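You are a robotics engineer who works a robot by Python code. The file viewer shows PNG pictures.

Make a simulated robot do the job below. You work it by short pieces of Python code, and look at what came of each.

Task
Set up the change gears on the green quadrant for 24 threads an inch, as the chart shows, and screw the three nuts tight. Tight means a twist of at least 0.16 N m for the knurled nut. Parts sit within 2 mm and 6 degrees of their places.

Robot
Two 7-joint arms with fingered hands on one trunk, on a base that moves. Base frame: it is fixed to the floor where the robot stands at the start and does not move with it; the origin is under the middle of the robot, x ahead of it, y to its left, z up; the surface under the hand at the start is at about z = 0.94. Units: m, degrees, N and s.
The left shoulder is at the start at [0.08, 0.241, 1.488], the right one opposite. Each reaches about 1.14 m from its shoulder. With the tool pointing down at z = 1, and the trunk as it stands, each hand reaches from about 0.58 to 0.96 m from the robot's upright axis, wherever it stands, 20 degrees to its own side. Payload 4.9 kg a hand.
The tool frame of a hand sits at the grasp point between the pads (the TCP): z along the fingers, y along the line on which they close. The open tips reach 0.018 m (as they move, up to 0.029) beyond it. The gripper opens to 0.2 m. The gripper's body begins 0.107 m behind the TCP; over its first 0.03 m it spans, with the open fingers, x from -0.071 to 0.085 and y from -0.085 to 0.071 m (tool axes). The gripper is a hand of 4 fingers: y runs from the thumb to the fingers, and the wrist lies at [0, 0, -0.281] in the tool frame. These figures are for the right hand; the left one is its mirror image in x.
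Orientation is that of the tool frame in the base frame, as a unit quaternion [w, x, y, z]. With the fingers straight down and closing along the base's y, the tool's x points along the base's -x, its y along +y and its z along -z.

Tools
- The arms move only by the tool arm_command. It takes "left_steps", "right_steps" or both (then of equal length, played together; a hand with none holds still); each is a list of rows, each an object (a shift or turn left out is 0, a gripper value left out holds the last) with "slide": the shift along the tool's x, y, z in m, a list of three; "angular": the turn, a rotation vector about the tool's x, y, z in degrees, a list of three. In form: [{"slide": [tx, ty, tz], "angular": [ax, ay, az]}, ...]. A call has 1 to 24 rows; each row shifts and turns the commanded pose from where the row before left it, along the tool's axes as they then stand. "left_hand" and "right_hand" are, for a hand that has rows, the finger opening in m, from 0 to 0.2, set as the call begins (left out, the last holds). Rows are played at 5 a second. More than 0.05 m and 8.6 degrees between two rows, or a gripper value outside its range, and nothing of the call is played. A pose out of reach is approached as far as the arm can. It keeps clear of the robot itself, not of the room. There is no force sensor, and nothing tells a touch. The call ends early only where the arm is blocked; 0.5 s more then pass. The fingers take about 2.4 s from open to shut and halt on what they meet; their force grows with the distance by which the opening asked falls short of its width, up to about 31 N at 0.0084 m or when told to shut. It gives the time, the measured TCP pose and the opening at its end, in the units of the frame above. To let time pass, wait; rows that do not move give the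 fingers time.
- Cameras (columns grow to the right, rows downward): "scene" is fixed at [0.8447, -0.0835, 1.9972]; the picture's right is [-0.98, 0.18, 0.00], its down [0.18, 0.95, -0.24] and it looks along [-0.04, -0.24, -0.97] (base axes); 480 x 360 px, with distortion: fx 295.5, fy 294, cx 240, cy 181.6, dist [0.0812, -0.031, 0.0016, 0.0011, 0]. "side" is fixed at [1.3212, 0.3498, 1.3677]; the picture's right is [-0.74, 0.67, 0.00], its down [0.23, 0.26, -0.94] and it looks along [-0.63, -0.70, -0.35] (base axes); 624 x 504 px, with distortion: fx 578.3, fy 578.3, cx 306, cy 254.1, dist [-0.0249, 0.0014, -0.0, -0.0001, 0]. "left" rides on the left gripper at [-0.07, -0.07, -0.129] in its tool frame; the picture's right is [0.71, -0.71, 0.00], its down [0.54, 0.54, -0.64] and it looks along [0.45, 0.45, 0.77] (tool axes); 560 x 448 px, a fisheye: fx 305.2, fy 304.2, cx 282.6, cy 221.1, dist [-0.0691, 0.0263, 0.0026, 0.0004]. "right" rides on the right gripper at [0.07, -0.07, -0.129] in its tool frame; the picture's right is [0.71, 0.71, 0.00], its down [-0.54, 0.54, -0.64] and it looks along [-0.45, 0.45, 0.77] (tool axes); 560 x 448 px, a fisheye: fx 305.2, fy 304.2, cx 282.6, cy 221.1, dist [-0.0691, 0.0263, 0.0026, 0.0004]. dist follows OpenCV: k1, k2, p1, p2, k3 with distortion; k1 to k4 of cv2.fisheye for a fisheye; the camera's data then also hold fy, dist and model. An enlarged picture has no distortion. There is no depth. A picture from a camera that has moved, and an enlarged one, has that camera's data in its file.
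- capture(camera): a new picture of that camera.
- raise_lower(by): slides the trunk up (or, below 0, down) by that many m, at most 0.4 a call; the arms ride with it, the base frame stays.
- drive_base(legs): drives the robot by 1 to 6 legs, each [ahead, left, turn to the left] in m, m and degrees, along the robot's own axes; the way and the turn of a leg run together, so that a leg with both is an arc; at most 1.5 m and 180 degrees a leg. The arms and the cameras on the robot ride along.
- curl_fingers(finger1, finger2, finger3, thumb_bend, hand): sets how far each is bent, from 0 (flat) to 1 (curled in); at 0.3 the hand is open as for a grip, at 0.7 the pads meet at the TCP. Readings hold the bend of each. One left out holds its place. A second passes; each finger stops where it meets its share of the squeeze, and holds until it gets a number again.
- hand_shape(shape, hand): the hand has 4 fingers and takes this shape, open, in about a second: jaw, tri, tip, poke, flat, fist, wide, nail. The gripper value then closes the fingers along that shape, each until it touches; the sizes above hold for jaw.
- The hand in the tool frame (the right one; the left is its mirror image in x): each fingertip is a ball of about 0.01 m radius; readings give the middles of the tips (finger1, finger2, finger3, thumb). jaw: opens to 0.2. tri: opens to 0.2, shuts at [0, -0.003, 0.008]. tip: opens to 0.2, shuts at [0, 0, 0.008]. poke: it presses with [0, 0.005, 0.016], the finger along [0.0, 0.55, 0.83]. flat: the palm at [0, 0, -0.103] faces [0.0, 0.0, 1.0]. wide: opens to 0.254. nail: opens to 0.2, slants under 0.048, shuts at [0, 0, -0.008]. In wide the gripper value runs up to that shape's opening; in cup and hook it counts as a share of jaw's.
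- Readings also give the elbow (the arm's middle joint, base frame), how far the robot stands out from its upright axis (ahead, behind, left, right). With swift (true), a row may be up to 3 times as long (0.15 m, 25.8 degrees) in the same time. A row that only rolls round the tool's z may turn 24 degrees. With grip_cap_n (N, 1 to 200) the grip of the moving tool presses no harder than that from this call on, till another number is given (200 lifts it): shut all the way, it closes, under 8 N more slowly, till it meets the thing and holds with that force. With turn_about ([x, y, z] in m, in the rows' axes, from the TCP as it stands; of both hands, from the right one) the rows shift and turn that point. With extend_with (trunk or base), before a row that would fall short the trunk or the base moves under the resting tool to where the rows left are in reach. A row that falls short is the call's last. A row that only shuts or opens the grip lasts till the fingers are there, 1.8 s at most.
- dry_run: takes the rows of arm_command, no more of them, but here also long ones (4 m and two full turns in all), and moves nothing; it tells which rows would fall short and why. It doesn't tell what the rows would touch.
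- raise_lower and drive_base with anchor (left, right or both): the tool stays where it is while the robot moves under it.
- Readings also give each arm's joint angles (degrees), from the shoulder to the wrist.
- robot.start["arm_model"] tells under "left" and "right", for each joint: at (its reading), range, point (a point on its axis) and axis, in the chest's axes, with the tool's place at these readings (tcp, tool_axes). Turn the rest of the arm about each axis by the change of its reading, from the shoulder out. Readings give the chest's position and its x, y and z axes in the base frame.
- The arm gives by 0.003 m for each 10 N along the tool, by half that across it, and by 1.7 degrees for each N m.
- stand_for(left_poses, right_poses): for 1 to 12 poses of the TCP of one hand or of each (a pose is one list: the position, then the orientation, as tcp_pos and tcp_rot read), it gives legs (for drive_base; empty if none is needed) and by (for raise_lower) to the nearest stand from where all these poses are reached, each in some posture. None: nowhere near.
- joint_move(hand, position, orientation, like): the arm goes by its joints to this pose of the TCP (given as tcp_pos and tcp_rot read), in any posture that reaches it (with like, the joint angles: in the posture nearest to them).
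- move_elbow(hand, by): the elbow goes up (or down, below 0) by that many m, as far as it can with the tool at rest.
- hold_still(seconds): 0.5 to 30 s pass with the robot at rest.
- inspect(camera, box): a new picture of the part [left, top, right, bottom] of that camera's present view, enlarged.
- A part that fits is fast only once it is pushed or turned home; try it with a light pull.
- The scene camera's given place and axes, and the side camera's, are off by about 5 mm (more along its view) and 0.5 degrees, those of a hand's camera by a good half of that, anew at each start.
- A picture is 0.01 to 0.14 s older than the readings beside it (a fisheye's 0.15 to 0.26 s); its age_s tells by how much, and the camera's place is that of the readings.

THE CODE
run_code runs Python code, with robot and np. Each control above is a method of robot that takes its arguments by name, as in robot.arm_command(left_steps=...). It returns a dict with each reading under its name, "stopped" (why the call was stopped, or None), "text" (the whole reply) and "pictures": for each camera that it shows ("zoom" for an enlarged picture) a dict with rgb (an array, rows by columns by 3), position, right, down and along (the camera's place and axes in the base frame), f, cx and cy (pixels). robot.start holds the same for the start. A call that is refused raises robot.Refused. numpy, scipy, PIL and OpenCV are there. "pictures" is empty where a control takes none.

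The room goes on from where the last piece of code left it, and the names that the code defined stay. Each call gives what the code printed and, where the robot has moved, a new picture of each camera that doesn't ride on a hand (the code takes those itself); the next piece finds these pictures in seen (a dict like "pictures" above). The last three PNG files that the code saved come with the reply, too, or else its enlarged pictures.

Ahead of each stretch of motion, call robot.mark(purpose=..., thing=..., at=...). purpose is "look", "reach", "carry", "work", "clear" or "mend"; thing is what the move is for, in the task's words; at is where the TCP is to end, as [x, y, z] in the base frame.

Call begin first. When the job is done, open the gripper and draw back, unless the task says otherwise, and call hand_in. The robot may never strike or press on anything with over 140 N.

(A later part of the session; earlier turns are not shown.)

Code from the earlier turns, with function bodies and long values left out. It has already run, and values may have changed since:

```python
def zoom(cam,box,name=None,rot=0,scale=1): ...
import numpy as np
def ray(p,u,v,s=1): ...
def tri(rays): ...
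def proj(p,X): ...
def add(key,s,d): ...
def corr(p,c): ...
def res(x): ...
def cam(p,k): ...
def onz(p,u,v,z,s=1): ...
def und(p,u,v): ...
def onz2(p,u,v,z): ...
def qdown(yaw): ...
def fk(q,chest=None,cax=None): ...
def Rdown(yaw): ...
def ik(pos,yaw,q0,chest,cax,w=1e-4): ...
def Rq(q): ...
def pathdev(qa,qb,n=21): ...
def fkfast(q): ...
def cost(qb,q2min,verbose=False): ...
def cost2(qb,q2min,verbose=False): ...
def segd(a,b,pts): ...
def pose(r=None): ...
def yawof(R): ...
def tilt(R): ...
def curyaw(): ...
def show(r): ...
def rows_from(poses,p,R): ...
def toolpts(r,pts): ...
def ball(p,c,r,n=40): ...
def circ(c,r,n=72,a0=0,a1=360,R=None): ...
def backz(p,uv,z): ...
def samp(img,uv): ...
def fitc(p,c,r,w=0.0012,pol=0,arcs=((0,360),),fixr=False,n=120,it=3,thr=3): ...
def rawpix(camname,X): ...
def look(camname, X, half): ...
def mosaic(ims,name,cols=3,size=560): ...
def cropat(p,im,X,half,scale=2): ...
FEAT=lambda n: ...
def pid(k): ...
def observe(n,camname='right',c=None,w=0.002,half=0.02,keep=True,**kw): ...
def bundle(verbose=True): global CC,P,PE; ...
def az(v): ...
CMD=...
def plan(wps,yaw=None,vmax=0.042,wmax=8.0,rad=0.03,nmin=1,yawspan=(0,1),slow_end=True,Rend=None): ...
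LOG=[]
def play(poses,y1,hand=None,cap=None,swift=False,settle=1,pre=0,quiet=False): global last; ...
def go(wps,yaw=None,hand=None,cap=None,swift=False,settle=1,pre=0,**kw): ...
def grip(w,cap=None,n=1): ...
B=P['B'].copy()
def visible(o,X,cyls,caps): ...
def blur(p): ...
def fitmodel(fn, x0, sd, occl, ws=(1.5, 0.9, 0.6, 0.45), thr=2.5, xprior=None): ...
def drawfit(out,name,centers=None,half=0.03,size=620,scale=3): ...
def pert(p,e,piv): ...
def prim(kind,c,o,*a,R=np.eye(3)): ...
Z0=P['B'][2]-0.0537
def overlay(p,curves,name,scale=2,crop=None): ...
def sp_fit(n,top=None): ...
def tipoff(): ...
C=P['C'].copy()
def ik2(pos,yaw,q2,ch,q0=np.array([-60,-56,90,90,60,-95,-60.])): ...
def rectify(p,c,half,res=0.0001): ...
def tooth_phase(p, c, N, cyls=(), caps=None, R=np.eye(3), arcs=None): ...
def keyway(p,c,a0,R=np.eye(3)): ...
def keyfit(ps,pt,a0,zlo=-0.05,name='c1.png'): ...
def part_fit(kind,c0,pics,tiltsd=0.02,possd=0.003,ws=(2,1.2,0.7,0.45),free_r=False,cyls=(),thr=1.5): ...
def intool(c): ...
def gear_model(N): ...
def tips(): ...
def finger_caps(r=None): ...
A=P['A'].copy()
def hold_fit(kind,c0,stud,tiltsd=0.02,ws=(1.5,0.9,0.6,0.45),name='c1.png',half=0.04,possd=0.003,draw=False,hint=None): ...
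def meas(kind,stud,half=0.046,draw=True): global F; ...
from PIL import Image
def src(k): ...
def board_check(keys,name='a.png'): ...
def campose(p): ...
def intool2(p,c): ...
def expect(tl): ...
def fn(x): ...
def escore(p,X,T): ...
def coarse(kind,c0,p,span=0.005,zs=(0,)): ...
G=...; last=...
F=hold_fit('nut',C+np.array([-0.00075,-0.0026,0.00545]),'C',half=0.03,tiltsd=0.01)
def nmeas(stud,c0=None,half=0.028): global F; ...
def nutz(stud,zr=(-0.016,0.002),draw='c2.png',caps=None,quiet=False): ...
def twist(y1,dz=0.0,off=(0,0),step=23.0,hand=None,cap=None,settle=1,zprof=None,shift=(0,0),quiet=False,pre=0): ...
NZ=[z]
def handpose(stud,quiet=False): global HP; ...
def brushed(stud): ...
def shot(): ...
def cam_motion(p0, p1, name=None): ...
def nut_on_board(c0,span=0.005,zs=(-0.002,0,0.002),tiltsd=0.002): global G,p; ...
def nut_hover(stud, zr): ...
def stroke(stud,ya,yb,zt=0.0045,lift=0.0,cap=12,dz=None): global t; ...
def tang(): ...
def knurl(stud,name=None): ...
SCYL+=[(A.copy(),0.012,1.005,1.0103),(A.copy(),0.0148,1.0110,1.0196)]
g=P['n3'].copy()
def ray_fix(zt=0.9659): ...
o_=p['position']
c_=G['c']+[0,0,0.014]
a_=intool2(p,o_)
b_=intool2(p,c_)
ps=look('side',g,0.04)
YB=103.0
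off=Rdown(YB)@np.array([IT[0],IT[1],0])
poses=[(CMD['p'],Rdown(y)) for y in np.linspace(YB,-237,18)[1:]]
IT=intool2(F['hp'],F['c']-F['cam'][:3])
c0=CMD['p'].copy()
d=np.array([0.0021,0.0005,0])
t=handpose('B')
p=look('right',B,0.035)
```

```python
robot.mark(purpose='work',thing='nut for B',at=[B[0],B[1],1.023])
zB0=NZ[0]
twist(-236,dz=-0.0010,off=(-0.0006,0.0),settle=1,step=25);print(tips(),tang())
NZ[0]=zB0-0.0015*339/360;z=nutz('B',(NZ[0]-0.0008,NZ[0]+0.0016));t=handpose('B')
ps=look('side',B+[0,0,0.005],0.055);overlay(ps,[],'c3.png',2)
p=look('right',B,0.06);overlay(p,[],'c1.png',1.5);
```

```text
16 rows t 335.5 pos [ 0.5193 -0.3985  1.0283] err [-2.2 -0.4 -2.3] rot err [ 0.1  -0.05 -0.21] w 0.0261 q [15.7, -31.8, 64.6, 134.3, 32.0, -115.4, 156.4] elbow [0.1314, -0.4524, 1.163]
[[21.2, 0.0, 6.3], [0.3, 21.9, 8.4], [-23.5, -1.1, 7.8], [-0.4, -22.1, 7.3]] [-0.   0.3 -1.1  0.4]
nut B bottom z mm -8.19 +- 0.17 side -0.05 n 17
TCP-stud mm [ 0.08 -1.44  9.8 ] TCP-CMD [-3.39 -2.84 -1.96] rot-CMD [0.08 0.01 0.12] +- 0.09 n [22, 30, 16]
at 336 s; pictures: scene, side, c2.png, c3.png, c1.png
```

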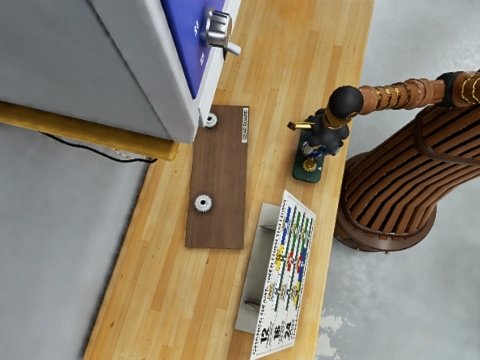

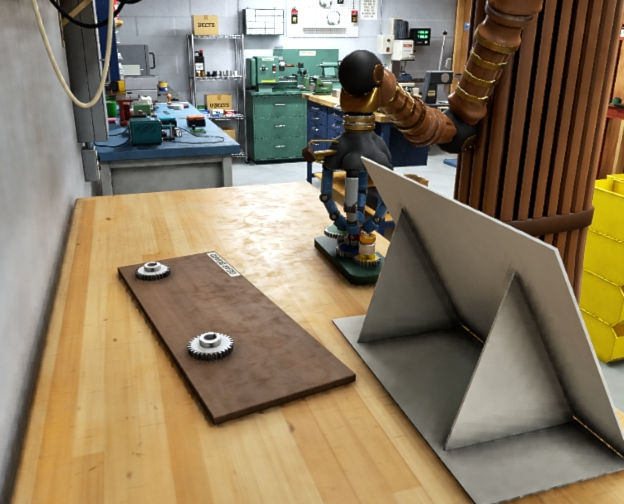

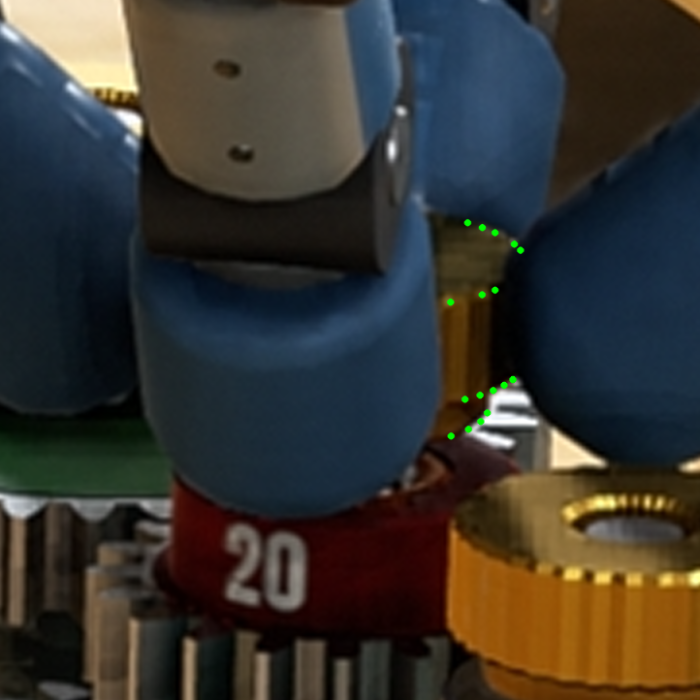

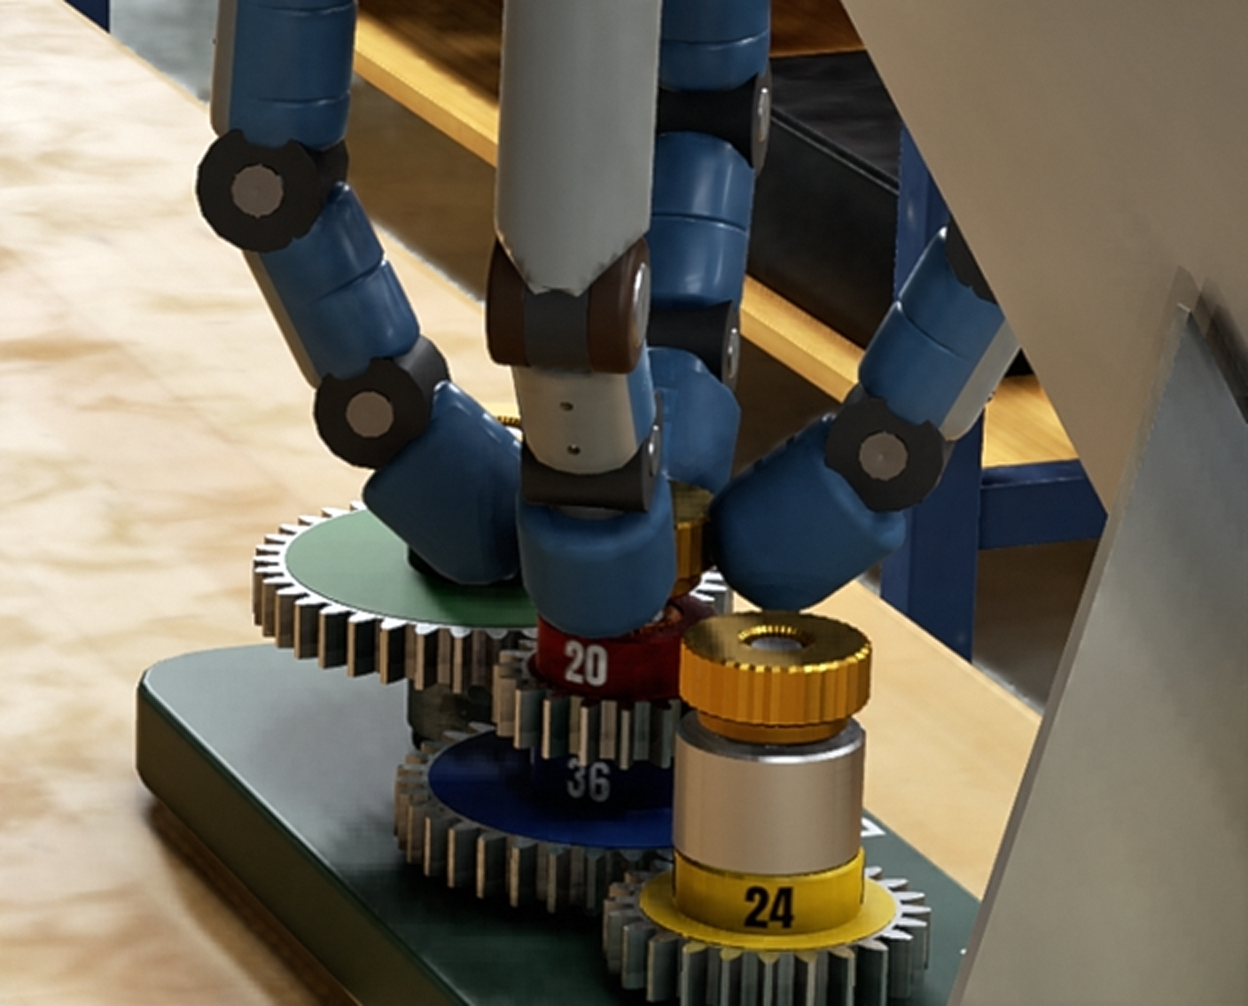

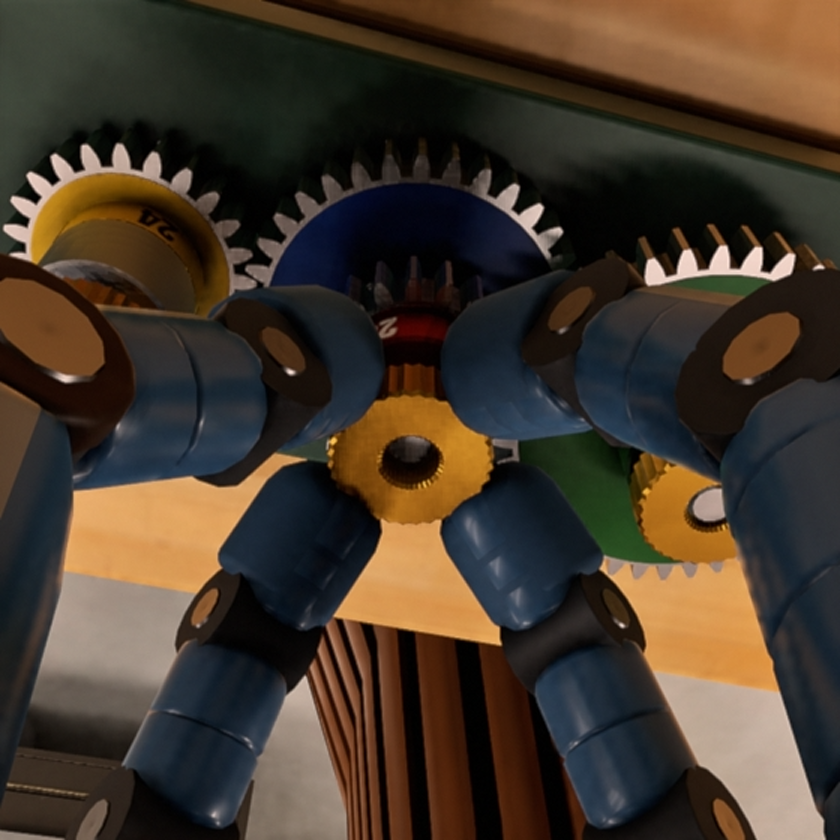

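```python
def back_over(y1,dz,shift,lift=0.011):
    y0=CMD['yaw'];p0=CMD['p'].copy();D=y1-y0;sh=np.array([shift[0],shift[1],0])
    n=int(np.ceil((D-24)/25));ys=[0,2,12]+list(12+(D-24)*np.arange(1,n+1)/n)+[D-2,D,D]
    zs=[0.6,1,1]+[1]*n+[1,0.45,0]
    poses=[(p0+sh*(y/D)+[0,0,dz*(y/D)+lift*z_],Rdown(y0+y)) for y,z_ in zip(ys,zs)]
    return play(poses,y1,hand=0.038,swift=True,pre=1,settle=2)
NZ[0]=z
back_over(103,0.0120-(t-B)[2]-0.0006,-(t-B)[:2]*0.5)
NZ[0]=nutz('B',(z-0.0008,z+0.0016));t=handpose('B')
p=look('right',B,0.06);overlay(p,[],'c1.png',1.5);
```

```text
22 rows t 341.2 pos [ 0.5203 -0.4001  1.0299] err [-1.2 -2.7 -2.3] rot err [-0.14 -0.18  0.07] w 0.0376 q [-4.5, -61.1, 61.7, 134.5, 50.3, -92.2, -155.7] elbow [0.1715, -0.6243, 1.3192]
nut B bottom z mm -8.13 +- 0.05 side 0.12 n 103
TCP-stud mm [ 1.14 -0.18 11.53] TCP-CMD [-2.29 -2.3  -1.83] rot-CMD [ 0.06 -0.05 -0.05] +- 0.08 n [21, 32, 40]
at 341 s; pictures: scene, side, c2.png, c1.png
```

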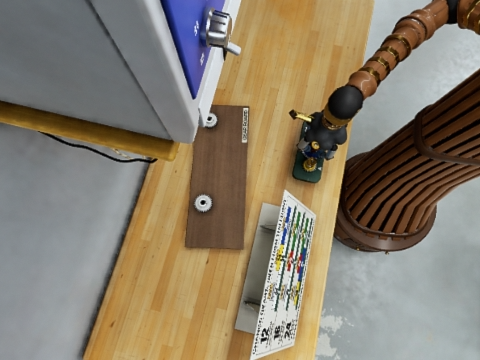

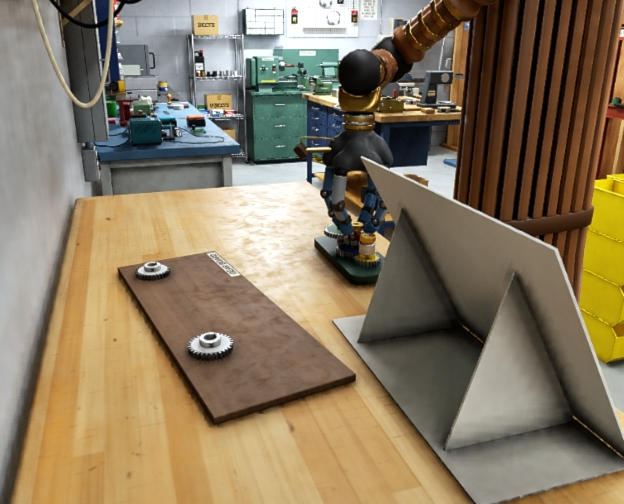

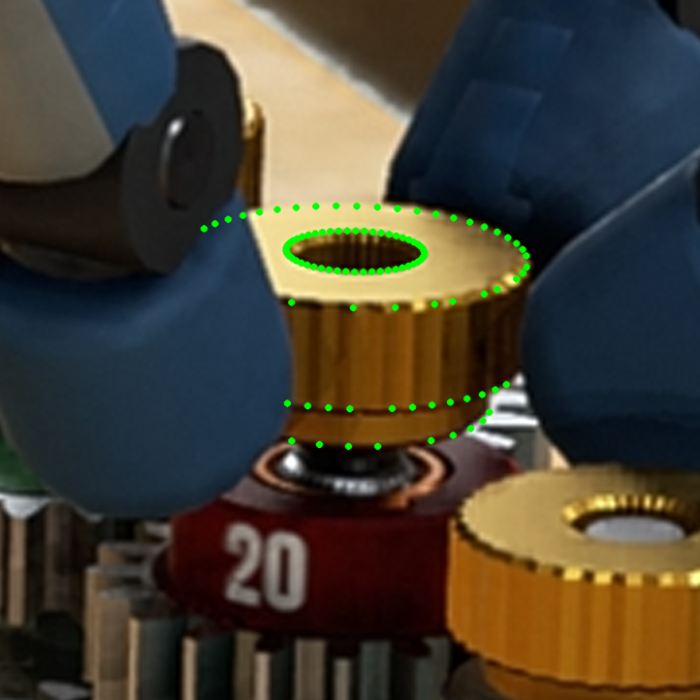

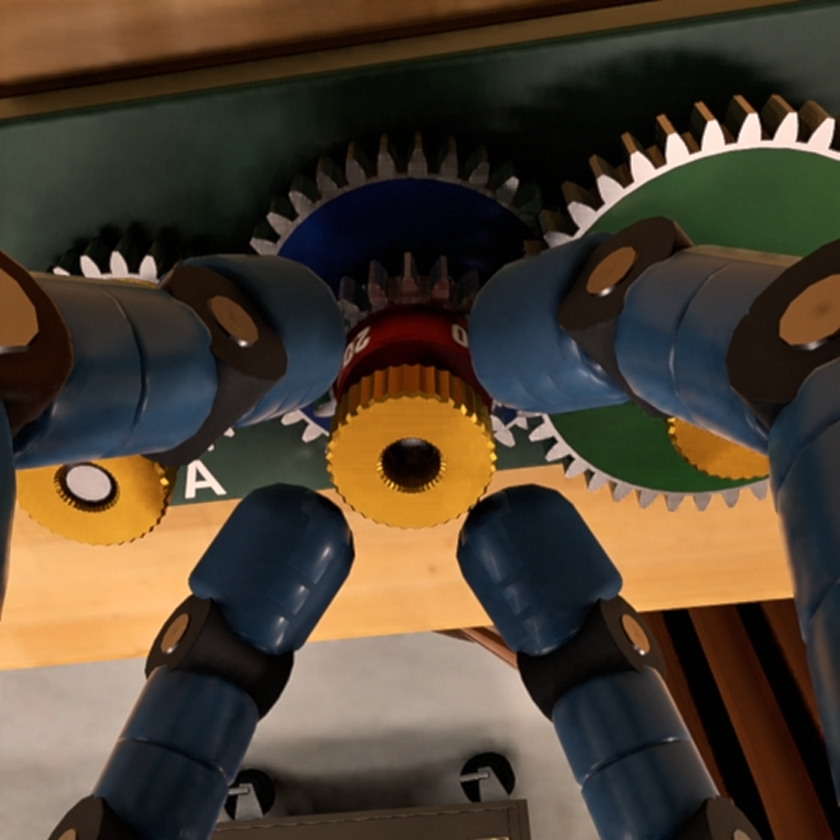

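```python
def strokeB(ya,yb,zt,cap,dz=-0.0011):
    global t
    adv=0.0015*(CMD['yaw']-yb)/360;t0=t.copy()
    twist(yb,dz=dz,hand=0.0,cap=cap,pre=2,settle=1,step=25,shift=-(t0-B)[:2]*0.3);print(tips(),tang())
    if np.linalg.norm(np.array(last['right_fingertips'])[:,:2],axis=1).mean()<0.019 or abs(LOG[-1][2][2])>1.5: print('check grip');return False
    back_over(ya,zt-((t0-B)[2]+dz),-(t0-B)[:2]*0.3)
    pr=NZ[0]-adv;NZ[0]=nutz('B',(pr-0.0008,pr+0.0016));t=handpose('B');print('predicted',round(pr*1000,2))
    return abs(NZ[0]-pr)<0.0004
ok=strokeB(103,-236,0.0114,12)
if ok and (t-B)[2]>0.0104: ok=strokeB(103,-236,0.0111,10)
p=look('right',B,0.06);overlay(p,[],'c1.png',1.5);
```

```text
18 rows t 345.8 pos [ 0.5203 -0.3977  1.0281] err [-0.8 -0.4 -3. ] rot err [ 0.31  0.09 -0.21] w 0.0238 q [16.1, -31.5, 64.4, 134.2, 31.9, -115.5, 156.2] elbow [0.1323, -0.445, 1.1614]
[[21.9, -0.9, 7.2], [-0.8, 22.3, 7.9], [-21.9, -0.7, 8.5], [-0.7, -21.4, 7.7]] [ 0.9 -0.8 -0.7  0.7]
22 rows t 351.5 pos [ 0.5184 -0.3997  1.0291] err [-2.4 -2.5 -3. ] rot err [0.16 0.02 0.24] w 0.0392 q [-4.3, -61.0, 61.7, 134.4, 50.5, -92.2, -156.2] elbow [0.1641, -0.6264, 1.3215]
nut B bottom z mm -9.58 +- 0.05 side 0.14 n 100
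TCP-stud mm [-0.1  -1.25 10.54] TCP-CMD [-2.85 -3.48 -2.7 ] rot-CMD [ 0.15 -0.11  0.06] +- 0.08 n [23, 35, 42]
predicted -9.54
18 rows t 356.1 pos [ 0.5197 -0.4004  1.0275] err [-1.1 -3.5 -3.5] rot err [-0.05  0.16  0.05] w 0.0248 q [15.3, -32.0, 64.6, 134.1, 32.1, -115.3, 156.5] elbow [0.1322, -0.4514, 1.1637]
[[20.8, -0.5, 7.6], [-1.0, 22.2, 8.3], [-23.1, -1.0, 8.1], [0.0, -22.9, 7.9]] [ 0.5 -1.  -1.  -0. ]
22 rows t 361.9 pos [ 0.5193 -0.3991  1.0301] err [-1.5 -2.6 -2.5] rot err [ 0.02 -0.16  0.07] w 0.0376 q [-4.4, -61.0, 61.8, 134.5, 50.4, -92.4, -155.9] elbow [0.1664, -0.6251, 1.3201]
nut B bottom z mm -10.98 +- 0.05 side 0.12 n 97
TCP-stud mm [ 0.44 -0.73 11.43] TCP-CMD [-2.36 -3.71 -2.37] rot-CMD [ 0.07  0.   -0.06] +- 0.08 n [24, 33, 39]
predicted -11.0
at 362 s; pictures: scene, side, c2.png, c1.png
```

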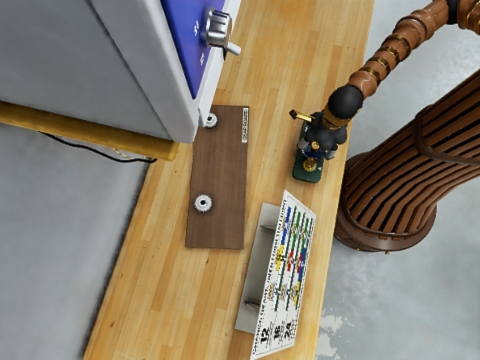

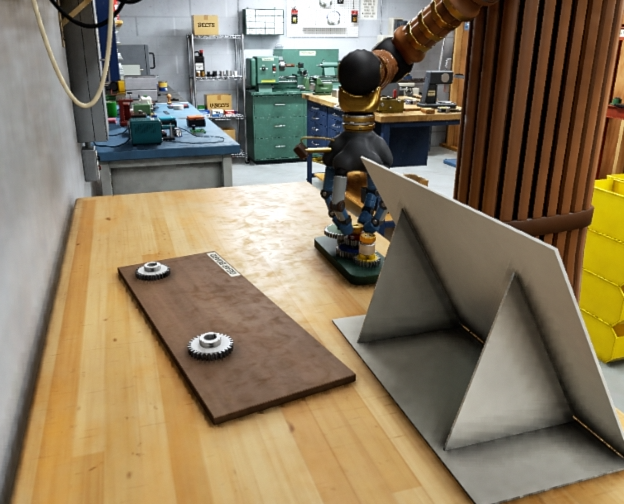

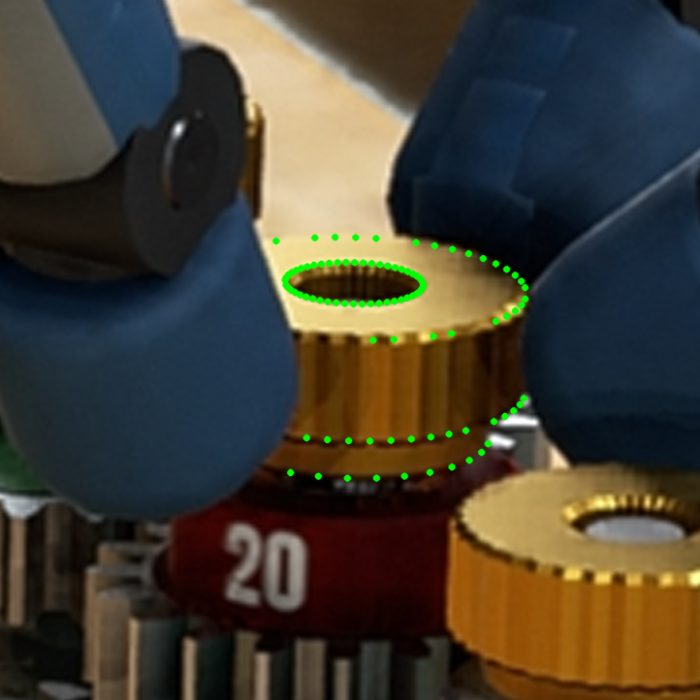

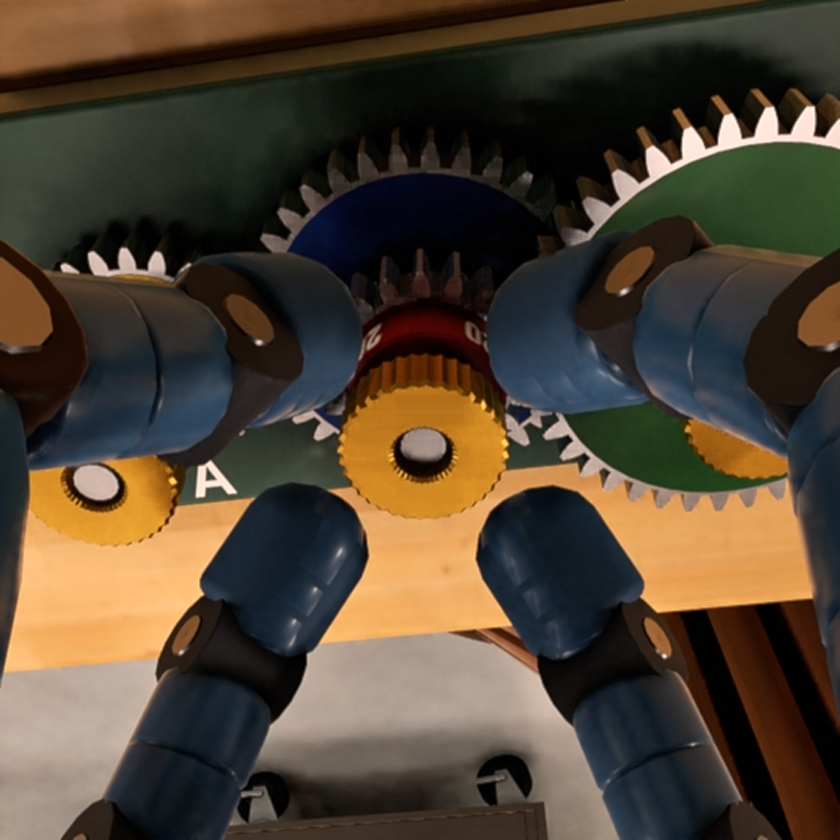

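```python
play([(CMD['p']+[-0.0002,0.0004,-0.0007],CMD['R'])],CMD['yaw'],hand=0.0,cap=8,settle=0,quiet=True);t=t+[-0.0002,0.0004,-0.0007]
ok=strokeB(-54,-236,0.0095,8,dz=-0.0012)
p=look('right',B,0.06);overlay(p,[],'c1.png',1.5);
```

```text
18 rows t 367.1 pos [ 0.5202 -0.3996  1.0271] err [-0.4 -3.6 -3.6] rot err [-0.1   0.05 -0.21] w 0.0256 q [15.8, -31.8, 64.3, 134.2, 31.8, -115.3, 156.4] elbow [0.1333, -0.4513, 1.1611]
[[21.7, -0.4, 8.8], [-1.2, 23.1, 7.6], [-23.0, -1.1, 8.5], [-0.1, -22.1, 8.6]] [ 0.4 -1.2 -1.1  0.1]
16 rows t 371.3 pos [ 0.5197 -0.3998  1.0279] err [-0.8 -3.9 -2.8] rot err [ 0.2  -0.1   0.36] w 0.0384 q [-4.3, -61.3, 61.5, 134.4, 50.5, -91.8, 0.8] elbow [0.1676, -0.6251, 1.3181]
nut B bottom z mm -12.26 +- 0.11 side 0.11 n 24
TCP-stud mm [ 1.08 -0.37  8.42] TCP-CMD [-1.39 -3.95 -3.45] rot-CMD [0.33 0.09 0.11] +- 0.07 n [32, 31, 43]
predicted -12.39
at 371 s; pictures: scene, side, c2.png, c1.png
```

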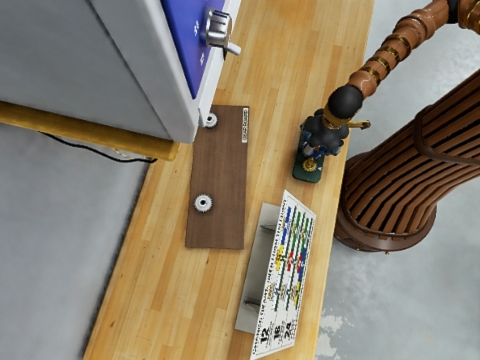

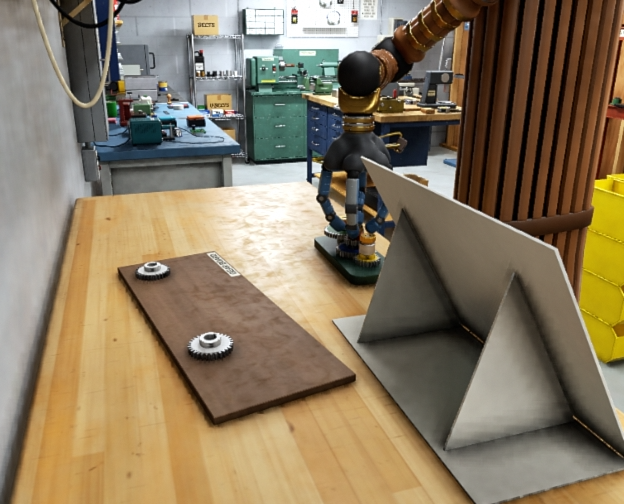

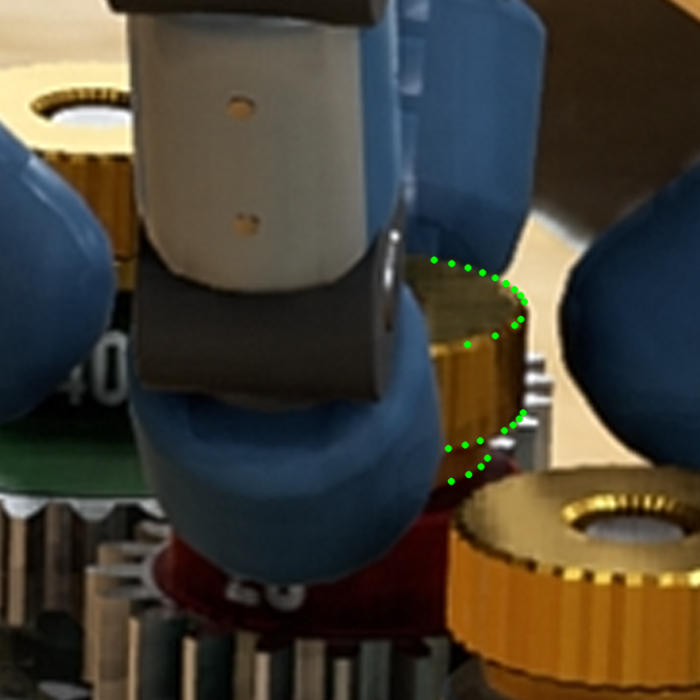

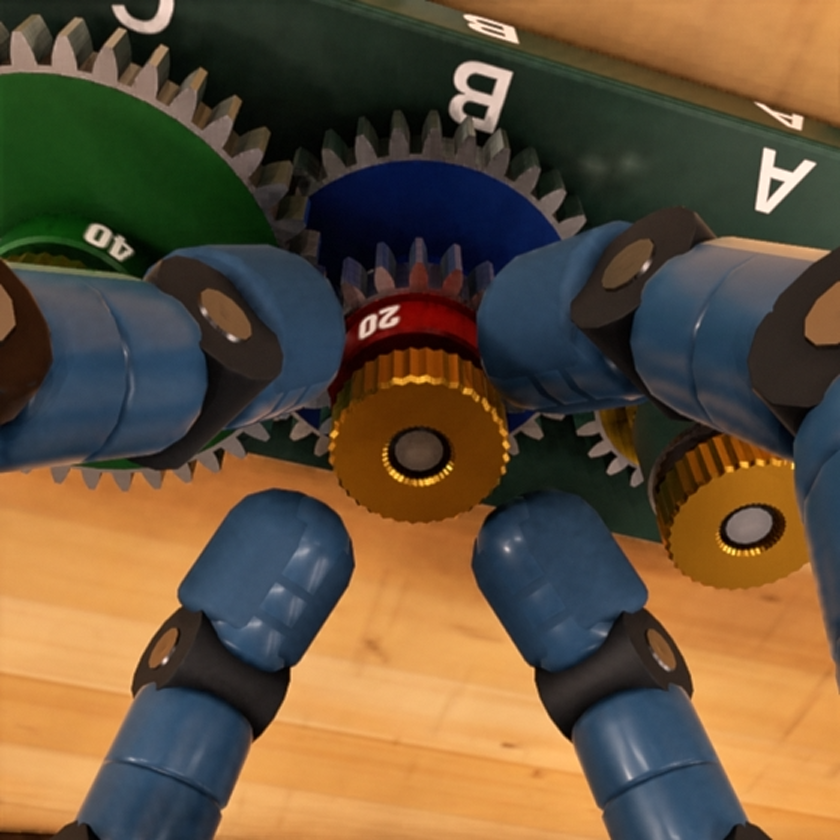

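```python
play([(CMD['p']+[-0.0006,0.0002,0.0012],CMD['R'])],CMD['yaw'],hand=0.0,cap=10,settle=0,quiet=True)
twist(-168,dz=-0.0003,pre=3,settle=2,step=16);print(tips(),tang())
NZ[0]=nutz('B',(-0.0134,-0.0115));t=handpose('B');phB=knurl('B','c1.png');eL=HP['ey'][2]
p=look('right',B,0.06);overlay(p,[],'c3.png',1.5);
```

```text
14 rows t 375.1 pos [ 0.5175 -0.3991  1.0278] err [-2.4 -3.4 -3.8] rot err [ 0.13 -0.1   0.52] w 0.0266 q [4.5, -47.6, 64.1, 134.4, 43.3, -103.7, 103.2] elbow [0.1362, -0.5517, 1.2407]
[[22.7, 0.5, 8.7], [1.4, 22.2, 7.9], [-21.4, -1.5, 7.0], [-0.6, -23.5, 8.5]] [-0.5  1.4 -1.5  0.6]
nut B bottom z mm -12.77 +- 0.07 side -0.01 n 57
TCP-stud mm [-0.25 -1.55  9.23] TCP-CMD [-2.11 -5.33 -3.53] rot-CMD [ 0.22 -0.3   0.37] +- 0.03 n [81, 18, 48]
knurl phase 2.06 amp 0.2 n 160
at 375 s; pictures: scene, side, c2.png, c1.png, c3.png
```

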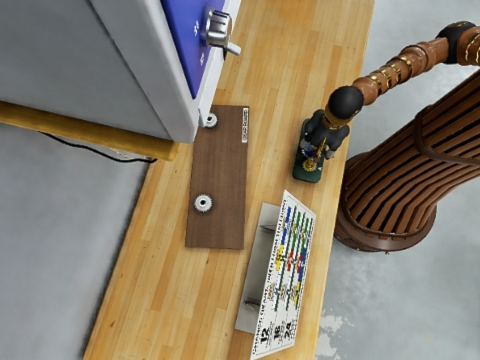

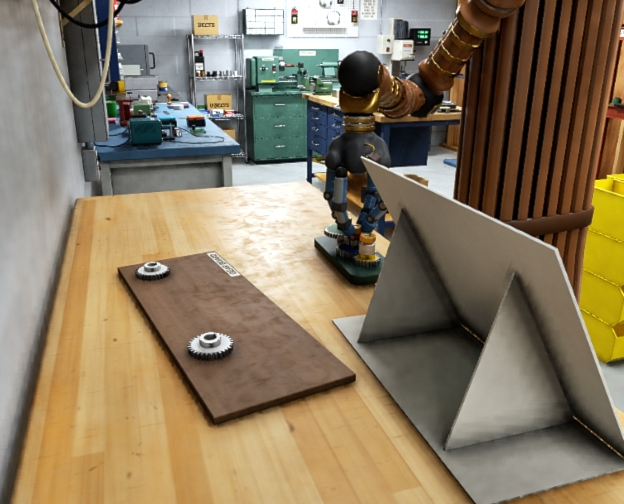

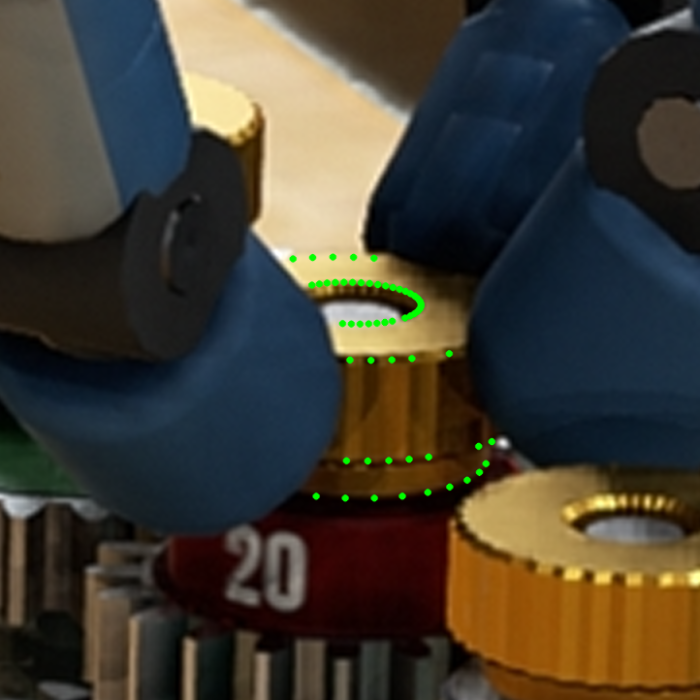

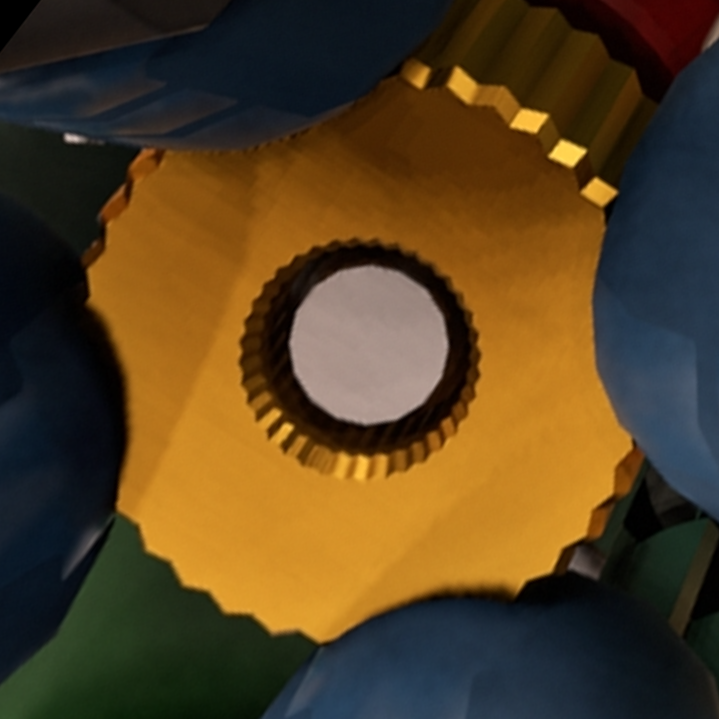

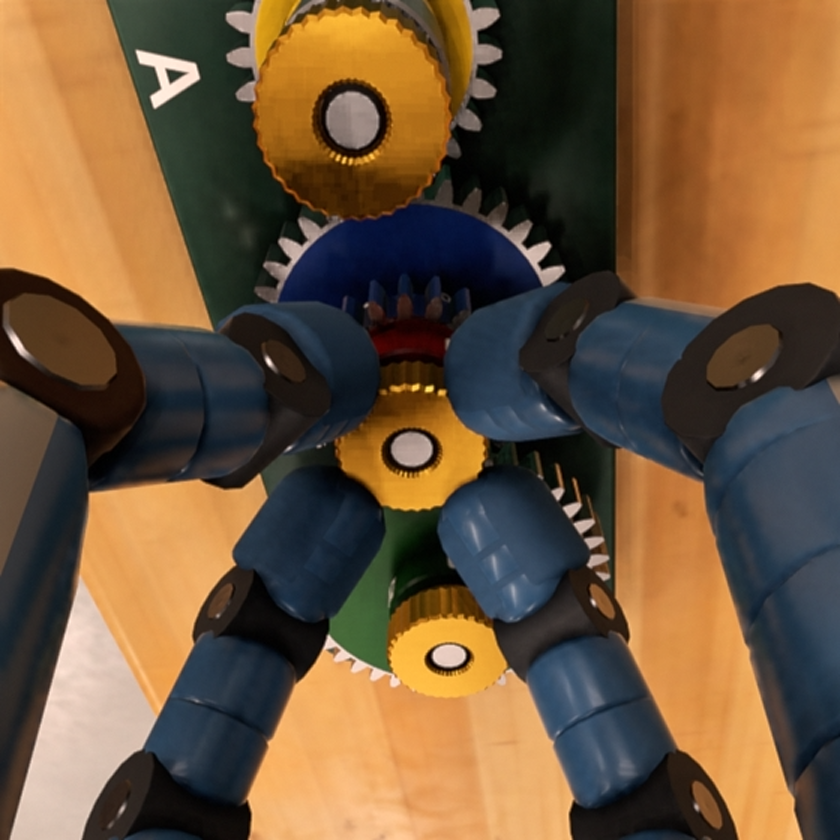

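```python
twist(-146,dz=0.0043-(t-B)[2],shift=-(t-B)[:2]*0.7,hand=0.037,pre=1,settle=1,step=8)
t=handpose('B');e0=HP['ey'][2];knurl('B')
if np.linalg.norm((t-B)[:2])<0.0018 and (t-B)[2]<0.0056:
    twist(-169,dz=0,hand=0.0,cap=22,pre=4,settle=2,step=6);print(tips(),tang())
    t=handpose('B');eL=HP['ey'][2];rL=LOG[-1][2][2];qL=last['right_joint angles'][6];knurl('B','c1.png');nutz('B',(-0.0134,-0.0115))
p=look('right',B,0.06);overlay(p,[],'c3.png',1.5);
```

```text
5 rows t 377.0 pos [ 0.5186 -0.3986  1.0245] err [-1.5 -4.  -2.2] rot err [ 0.03 -0.11  0.55] w 0.0378 q [0.6, -53.3, 62.8, 134.0, 46.2, -98.5, 86.3] elbow [0.1467, -0.5839, 1.2737]
TCP-stud mm [ 0.54 -0.28  5.21] TCP-CMD [-1.49 -5.14 -2.62] rot-CMD [ 0.42  0.08 -0.18] +- 0.05 n [69, 29, 50]
knurl phase 2.72 amp 0.167 n 760
11 rows t 380.3 pos [ 0.5195 -0.3978  1.0235] err [-0.6 -3.2 -3.2] rot err [-0.1  -0.12  1.05] w 0.0277 q [4.4, -47.2, 63.6, 134.0, 42.4, -103.5, 103.8] elbow [0.1368, -0.5484, 1.2392]
[[21.5, 0.6, 7.1], [4.0, 20.5, 7.8], [-22.2, 5.2, 6.8], [0.1, -20.9, 6.9]] [-0.6  4.   5.2 -0.1]
TCP-stud mm [ 0.77 -0.39  4.12] TCP-CMD [-1.27 -5.26 -3.71] rot-CMD [-0.11 -0.33  0.85] +- 0.03 n [85, 13, 41]
knurl phase 2.0 amp 0.2 n 160
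nut B bottom z mm -12.78 +- 0.07 side -0.01 n 52
at 380 s; pictures: scene, side, c1.png, c2.png, c3.png
```

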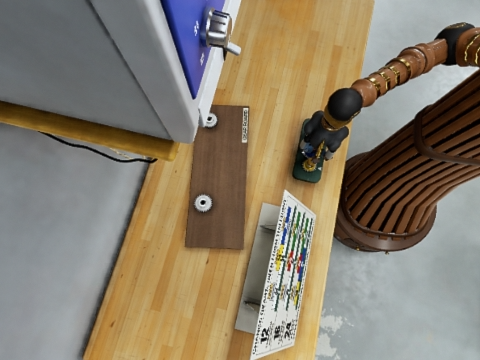

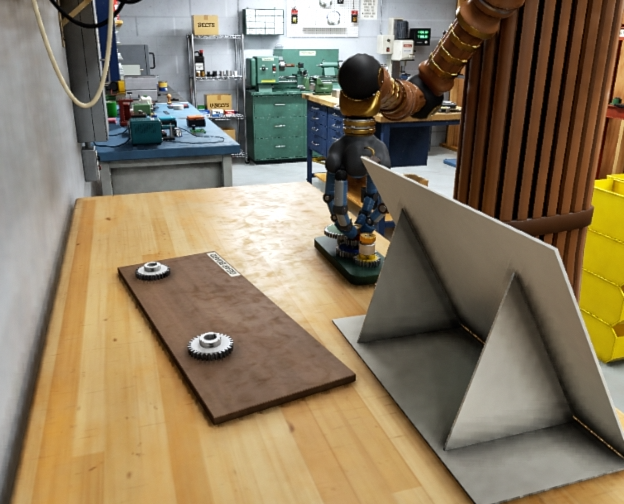

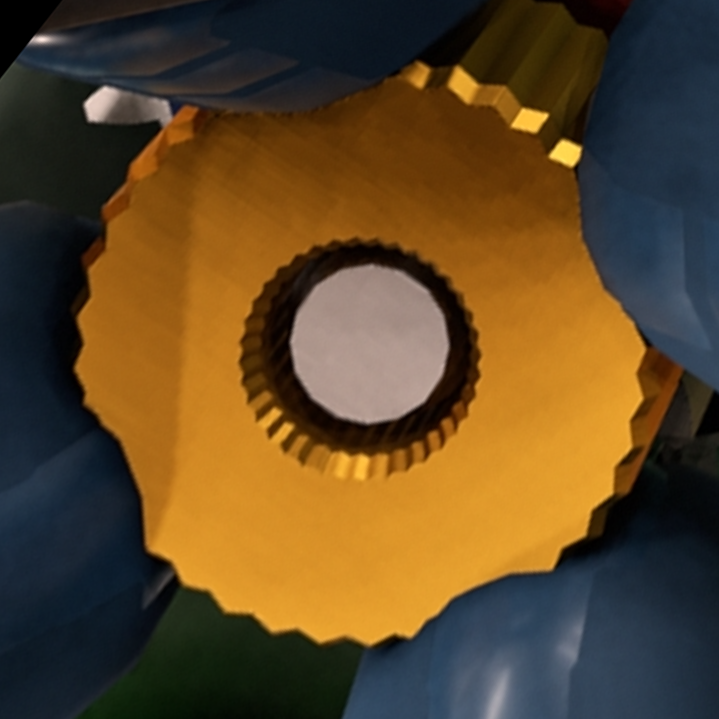

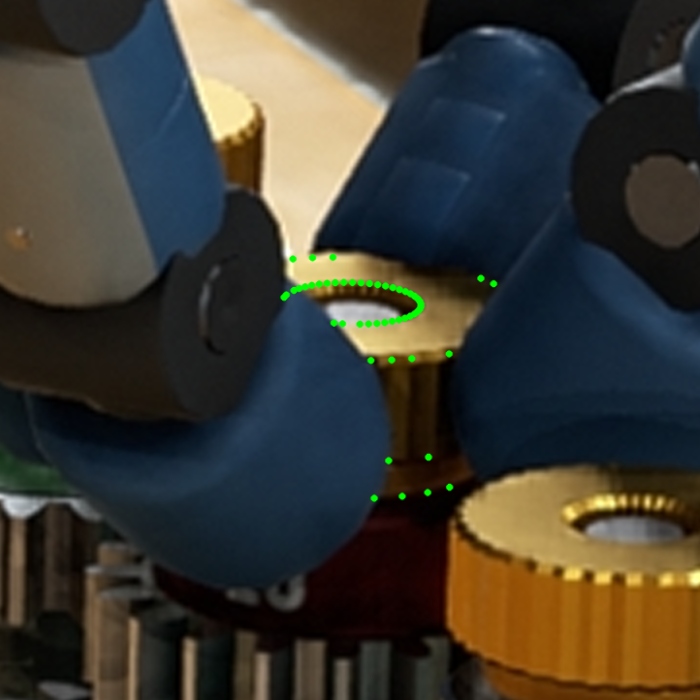

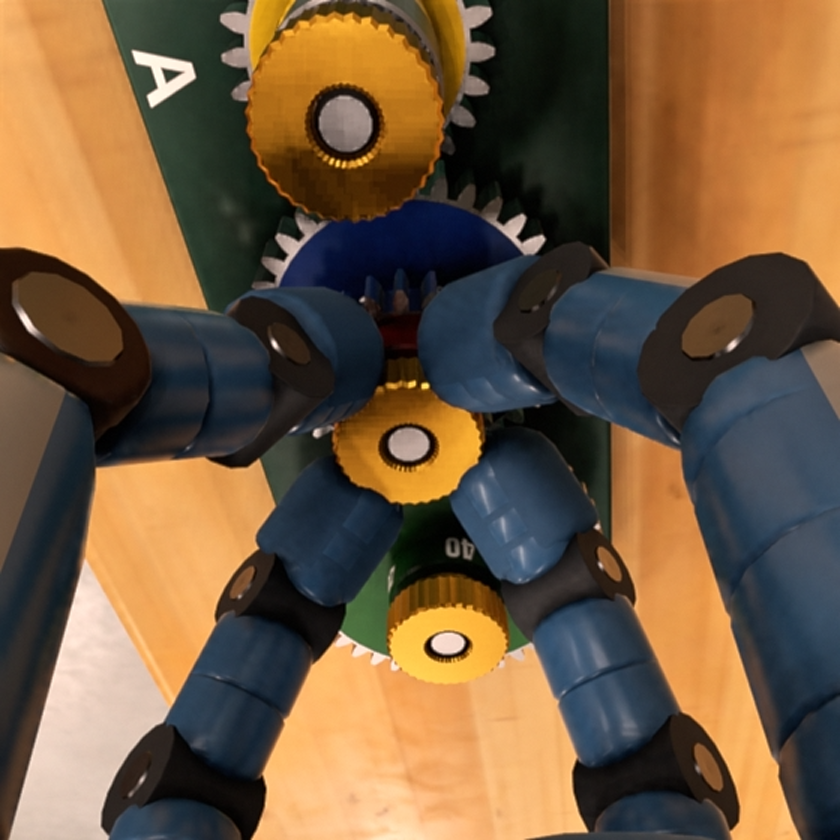

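```python
robot.mark(purpose='clear',thing='nut for B',at=[0.45,-0.45,1.14])
grip(0.038,n=3)
t=handpose('B');print('spring-back: camera',round(eL-HP['ey'][2],2),'reading',round(rL-LOG[-1][2][2],2),'joint',round(last['right_joint angles'][6]-qL,2))
knurl('B','c1.png')
zb=NZ[0]
NZ[0]=-0.01272;knurl('A','c2.png')
NZ[0]=-0.0126;knurl('C','c3.png');NZ[0]=zb
```

```text
3 rows t 382.0 pos [ 0.5199 -0.3964  1.0231] err [-0.2 -1.8 -3.6] rot err [-0.09 -0.24  0.48] w 0.0383 q [4.5, -47.0, 63.7, 134.1, 42.4, -103.7, 104.2] elbow [0.1373, -0.5511, 1.2349]
tips [[27.6, 0.2, 7.9], [0.4, 28.5, 8.1], [-29.2, 1.1, 8.1], [0.5, -27.7, 8.2]]
TCP-stud mm [0.95 0.49 5.43] TCP-CMD [-1.09 -4.37 -2.4 ] rot-CMD [-0.02 -0.25  0.33] +- 0.03 n [86, 27, 50]
spring-back: camera 0.52 reading 0.57 joint 0.4
knurl phase 2.01 amp 0.162 n 760
knurl phase 9.92 amp 0.196 n 760
knurl phase 5.81 amp 0.134 n 760
at 382 s; pictures: scene, side, c1.png, c2.png, c3.png
```

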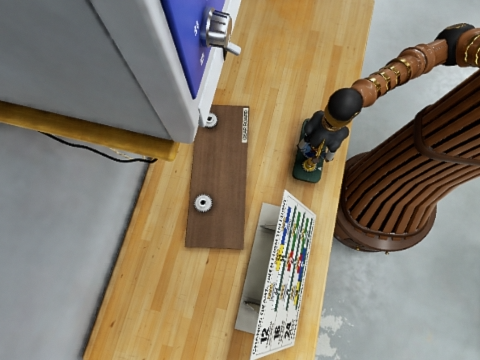

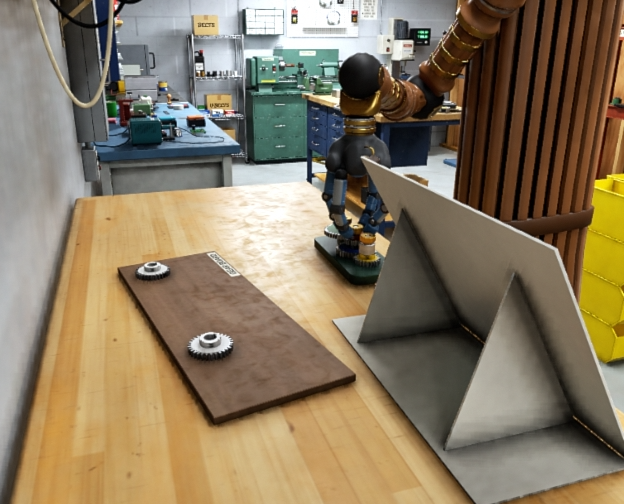

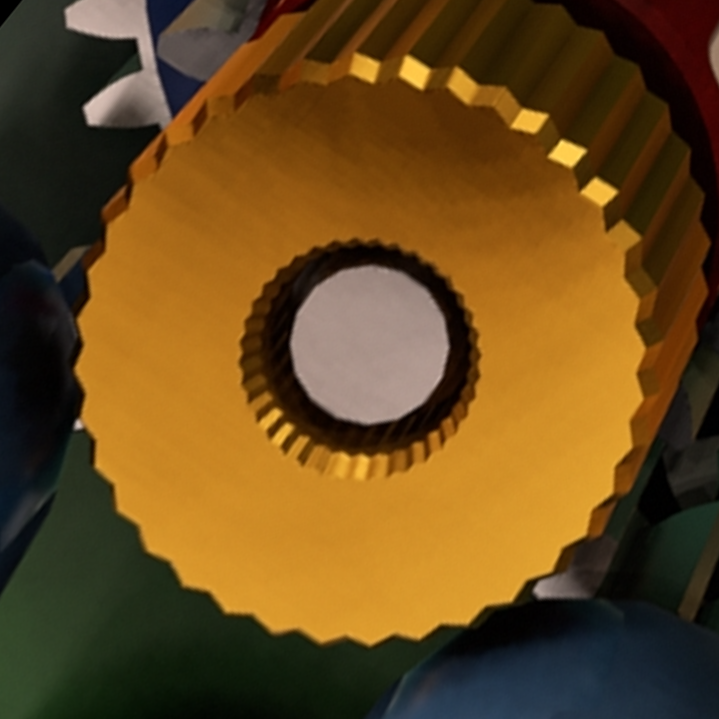

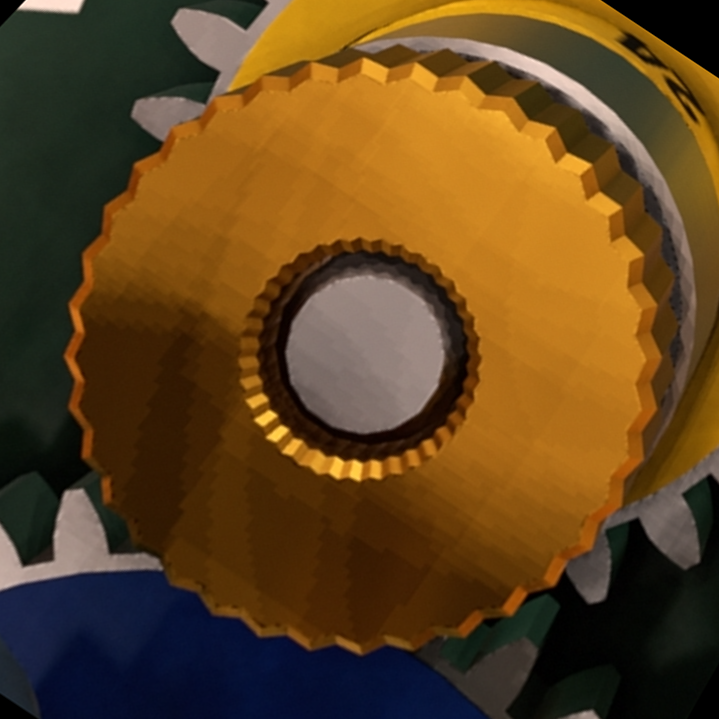

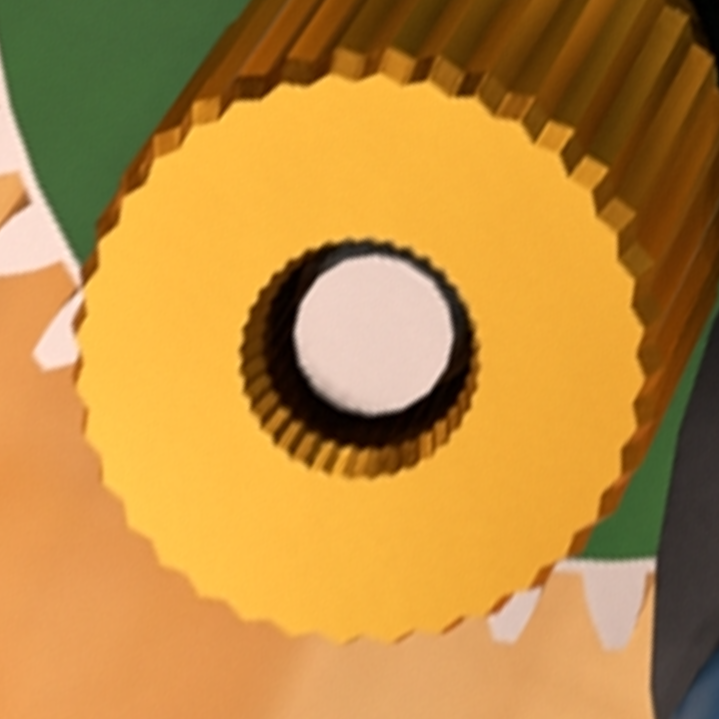

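```python
c0=CMD['p'].copy();E=np.array([0.48,-0.55,1.14])
robot.mark(purpose='clear',thing='nut for B',at=E.tolist())
poses,y1=plan([c0+[0,0,0.075],E],rad=0.035,vmax=0.035)
k_=next(i for i,(pp,RR) in enumerate(poses) if pp[2]>1.065)+1
play(poses[:k_],y1,settle=0,quiet=True)
play(poses[k_:],y1,hand=0.2,settle=4)
for n_ in 'ABC': nutz(n_,(-0.015,-0.009),draw=None)
ps=look('side',B-[0,0,0.03],0.06);overlay(ps,[],'c1.png')
pt=look('scene',B-[0,0,0.03],0.09);overlay(pt,[],'c2.png',2.5)
for kind,S_,z_ in [('g24',A,0),('g36',B,0),('g20',B,0.02),('g40',C,0.02)]:
    G2=part_fit(kind,np.r_[S_[:2],Z0+z_],[ps,pt],tiltsd=0.02,possd=0.001,ws=(1.0,0.7,0.5),cyls=[cy for cy in SCYL if cy[2]>=Z0+z_+0.0195]+[(B,0.0148,1.005,1.0196)])
pc=look('scene',np.array([0.70,-0.02,1.08]),0.22);Image.fromarray(np.rot90(overlay(pc,[],None,3),-1).copy()).save('c3.png')
```

```text
11 rows t 385.1 pos [ 0.4793 -0.554   1.1382] err [-0.7 -4.  -1.8] rot err [-0.09 -0.24  0.48] w 0.1988 q [10.5, -60.0, 83.6, 132.9, 63.3, -105.4, 90.7] elbow [0.074, -0.6056, 1.3291]
nut A bottom z mm -12.7 +- 0.05 side 0.23 n 120
nut B bottom z mm -12.69 +- 0.05 side 0.12 n 119
nut C bottom z mm -12.61 +- 0.05 side 0.11 n 121
g24 c [ 0.5423 -0.3439  0.9656] d [-0.31  0.44  0.45] +- [0.13 0.13 0.11] tilt [-0.24  0.31] dr -0.0 n [78, 69]
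g36 c [ 0.5178 -0.3999  0.9648] d [-0.25 -0.4  -0.32] +- [0.12 0.14 0.21] tilt [-0.47 -0.41] dr -0.0 n [47, 80]
g20 c [ 0.5174 -0.3999  0.9852] d [-0.64 -0.4   0.01] +- [0.15 0.14 0.19] tilt [-0.6   0.23] dr -0.0 n [59, 71]
g40 c [ 0.4934 -0.455   0.985 ] d [-0.01 -0.35 -0.1 ] +- [0.11 0.13 0.15] tilt [-0.3  -0.38] dr -0.0 n [47, 101]
at 385 s; pictures: scene, side, c1.png, c2.png, c3.png
```

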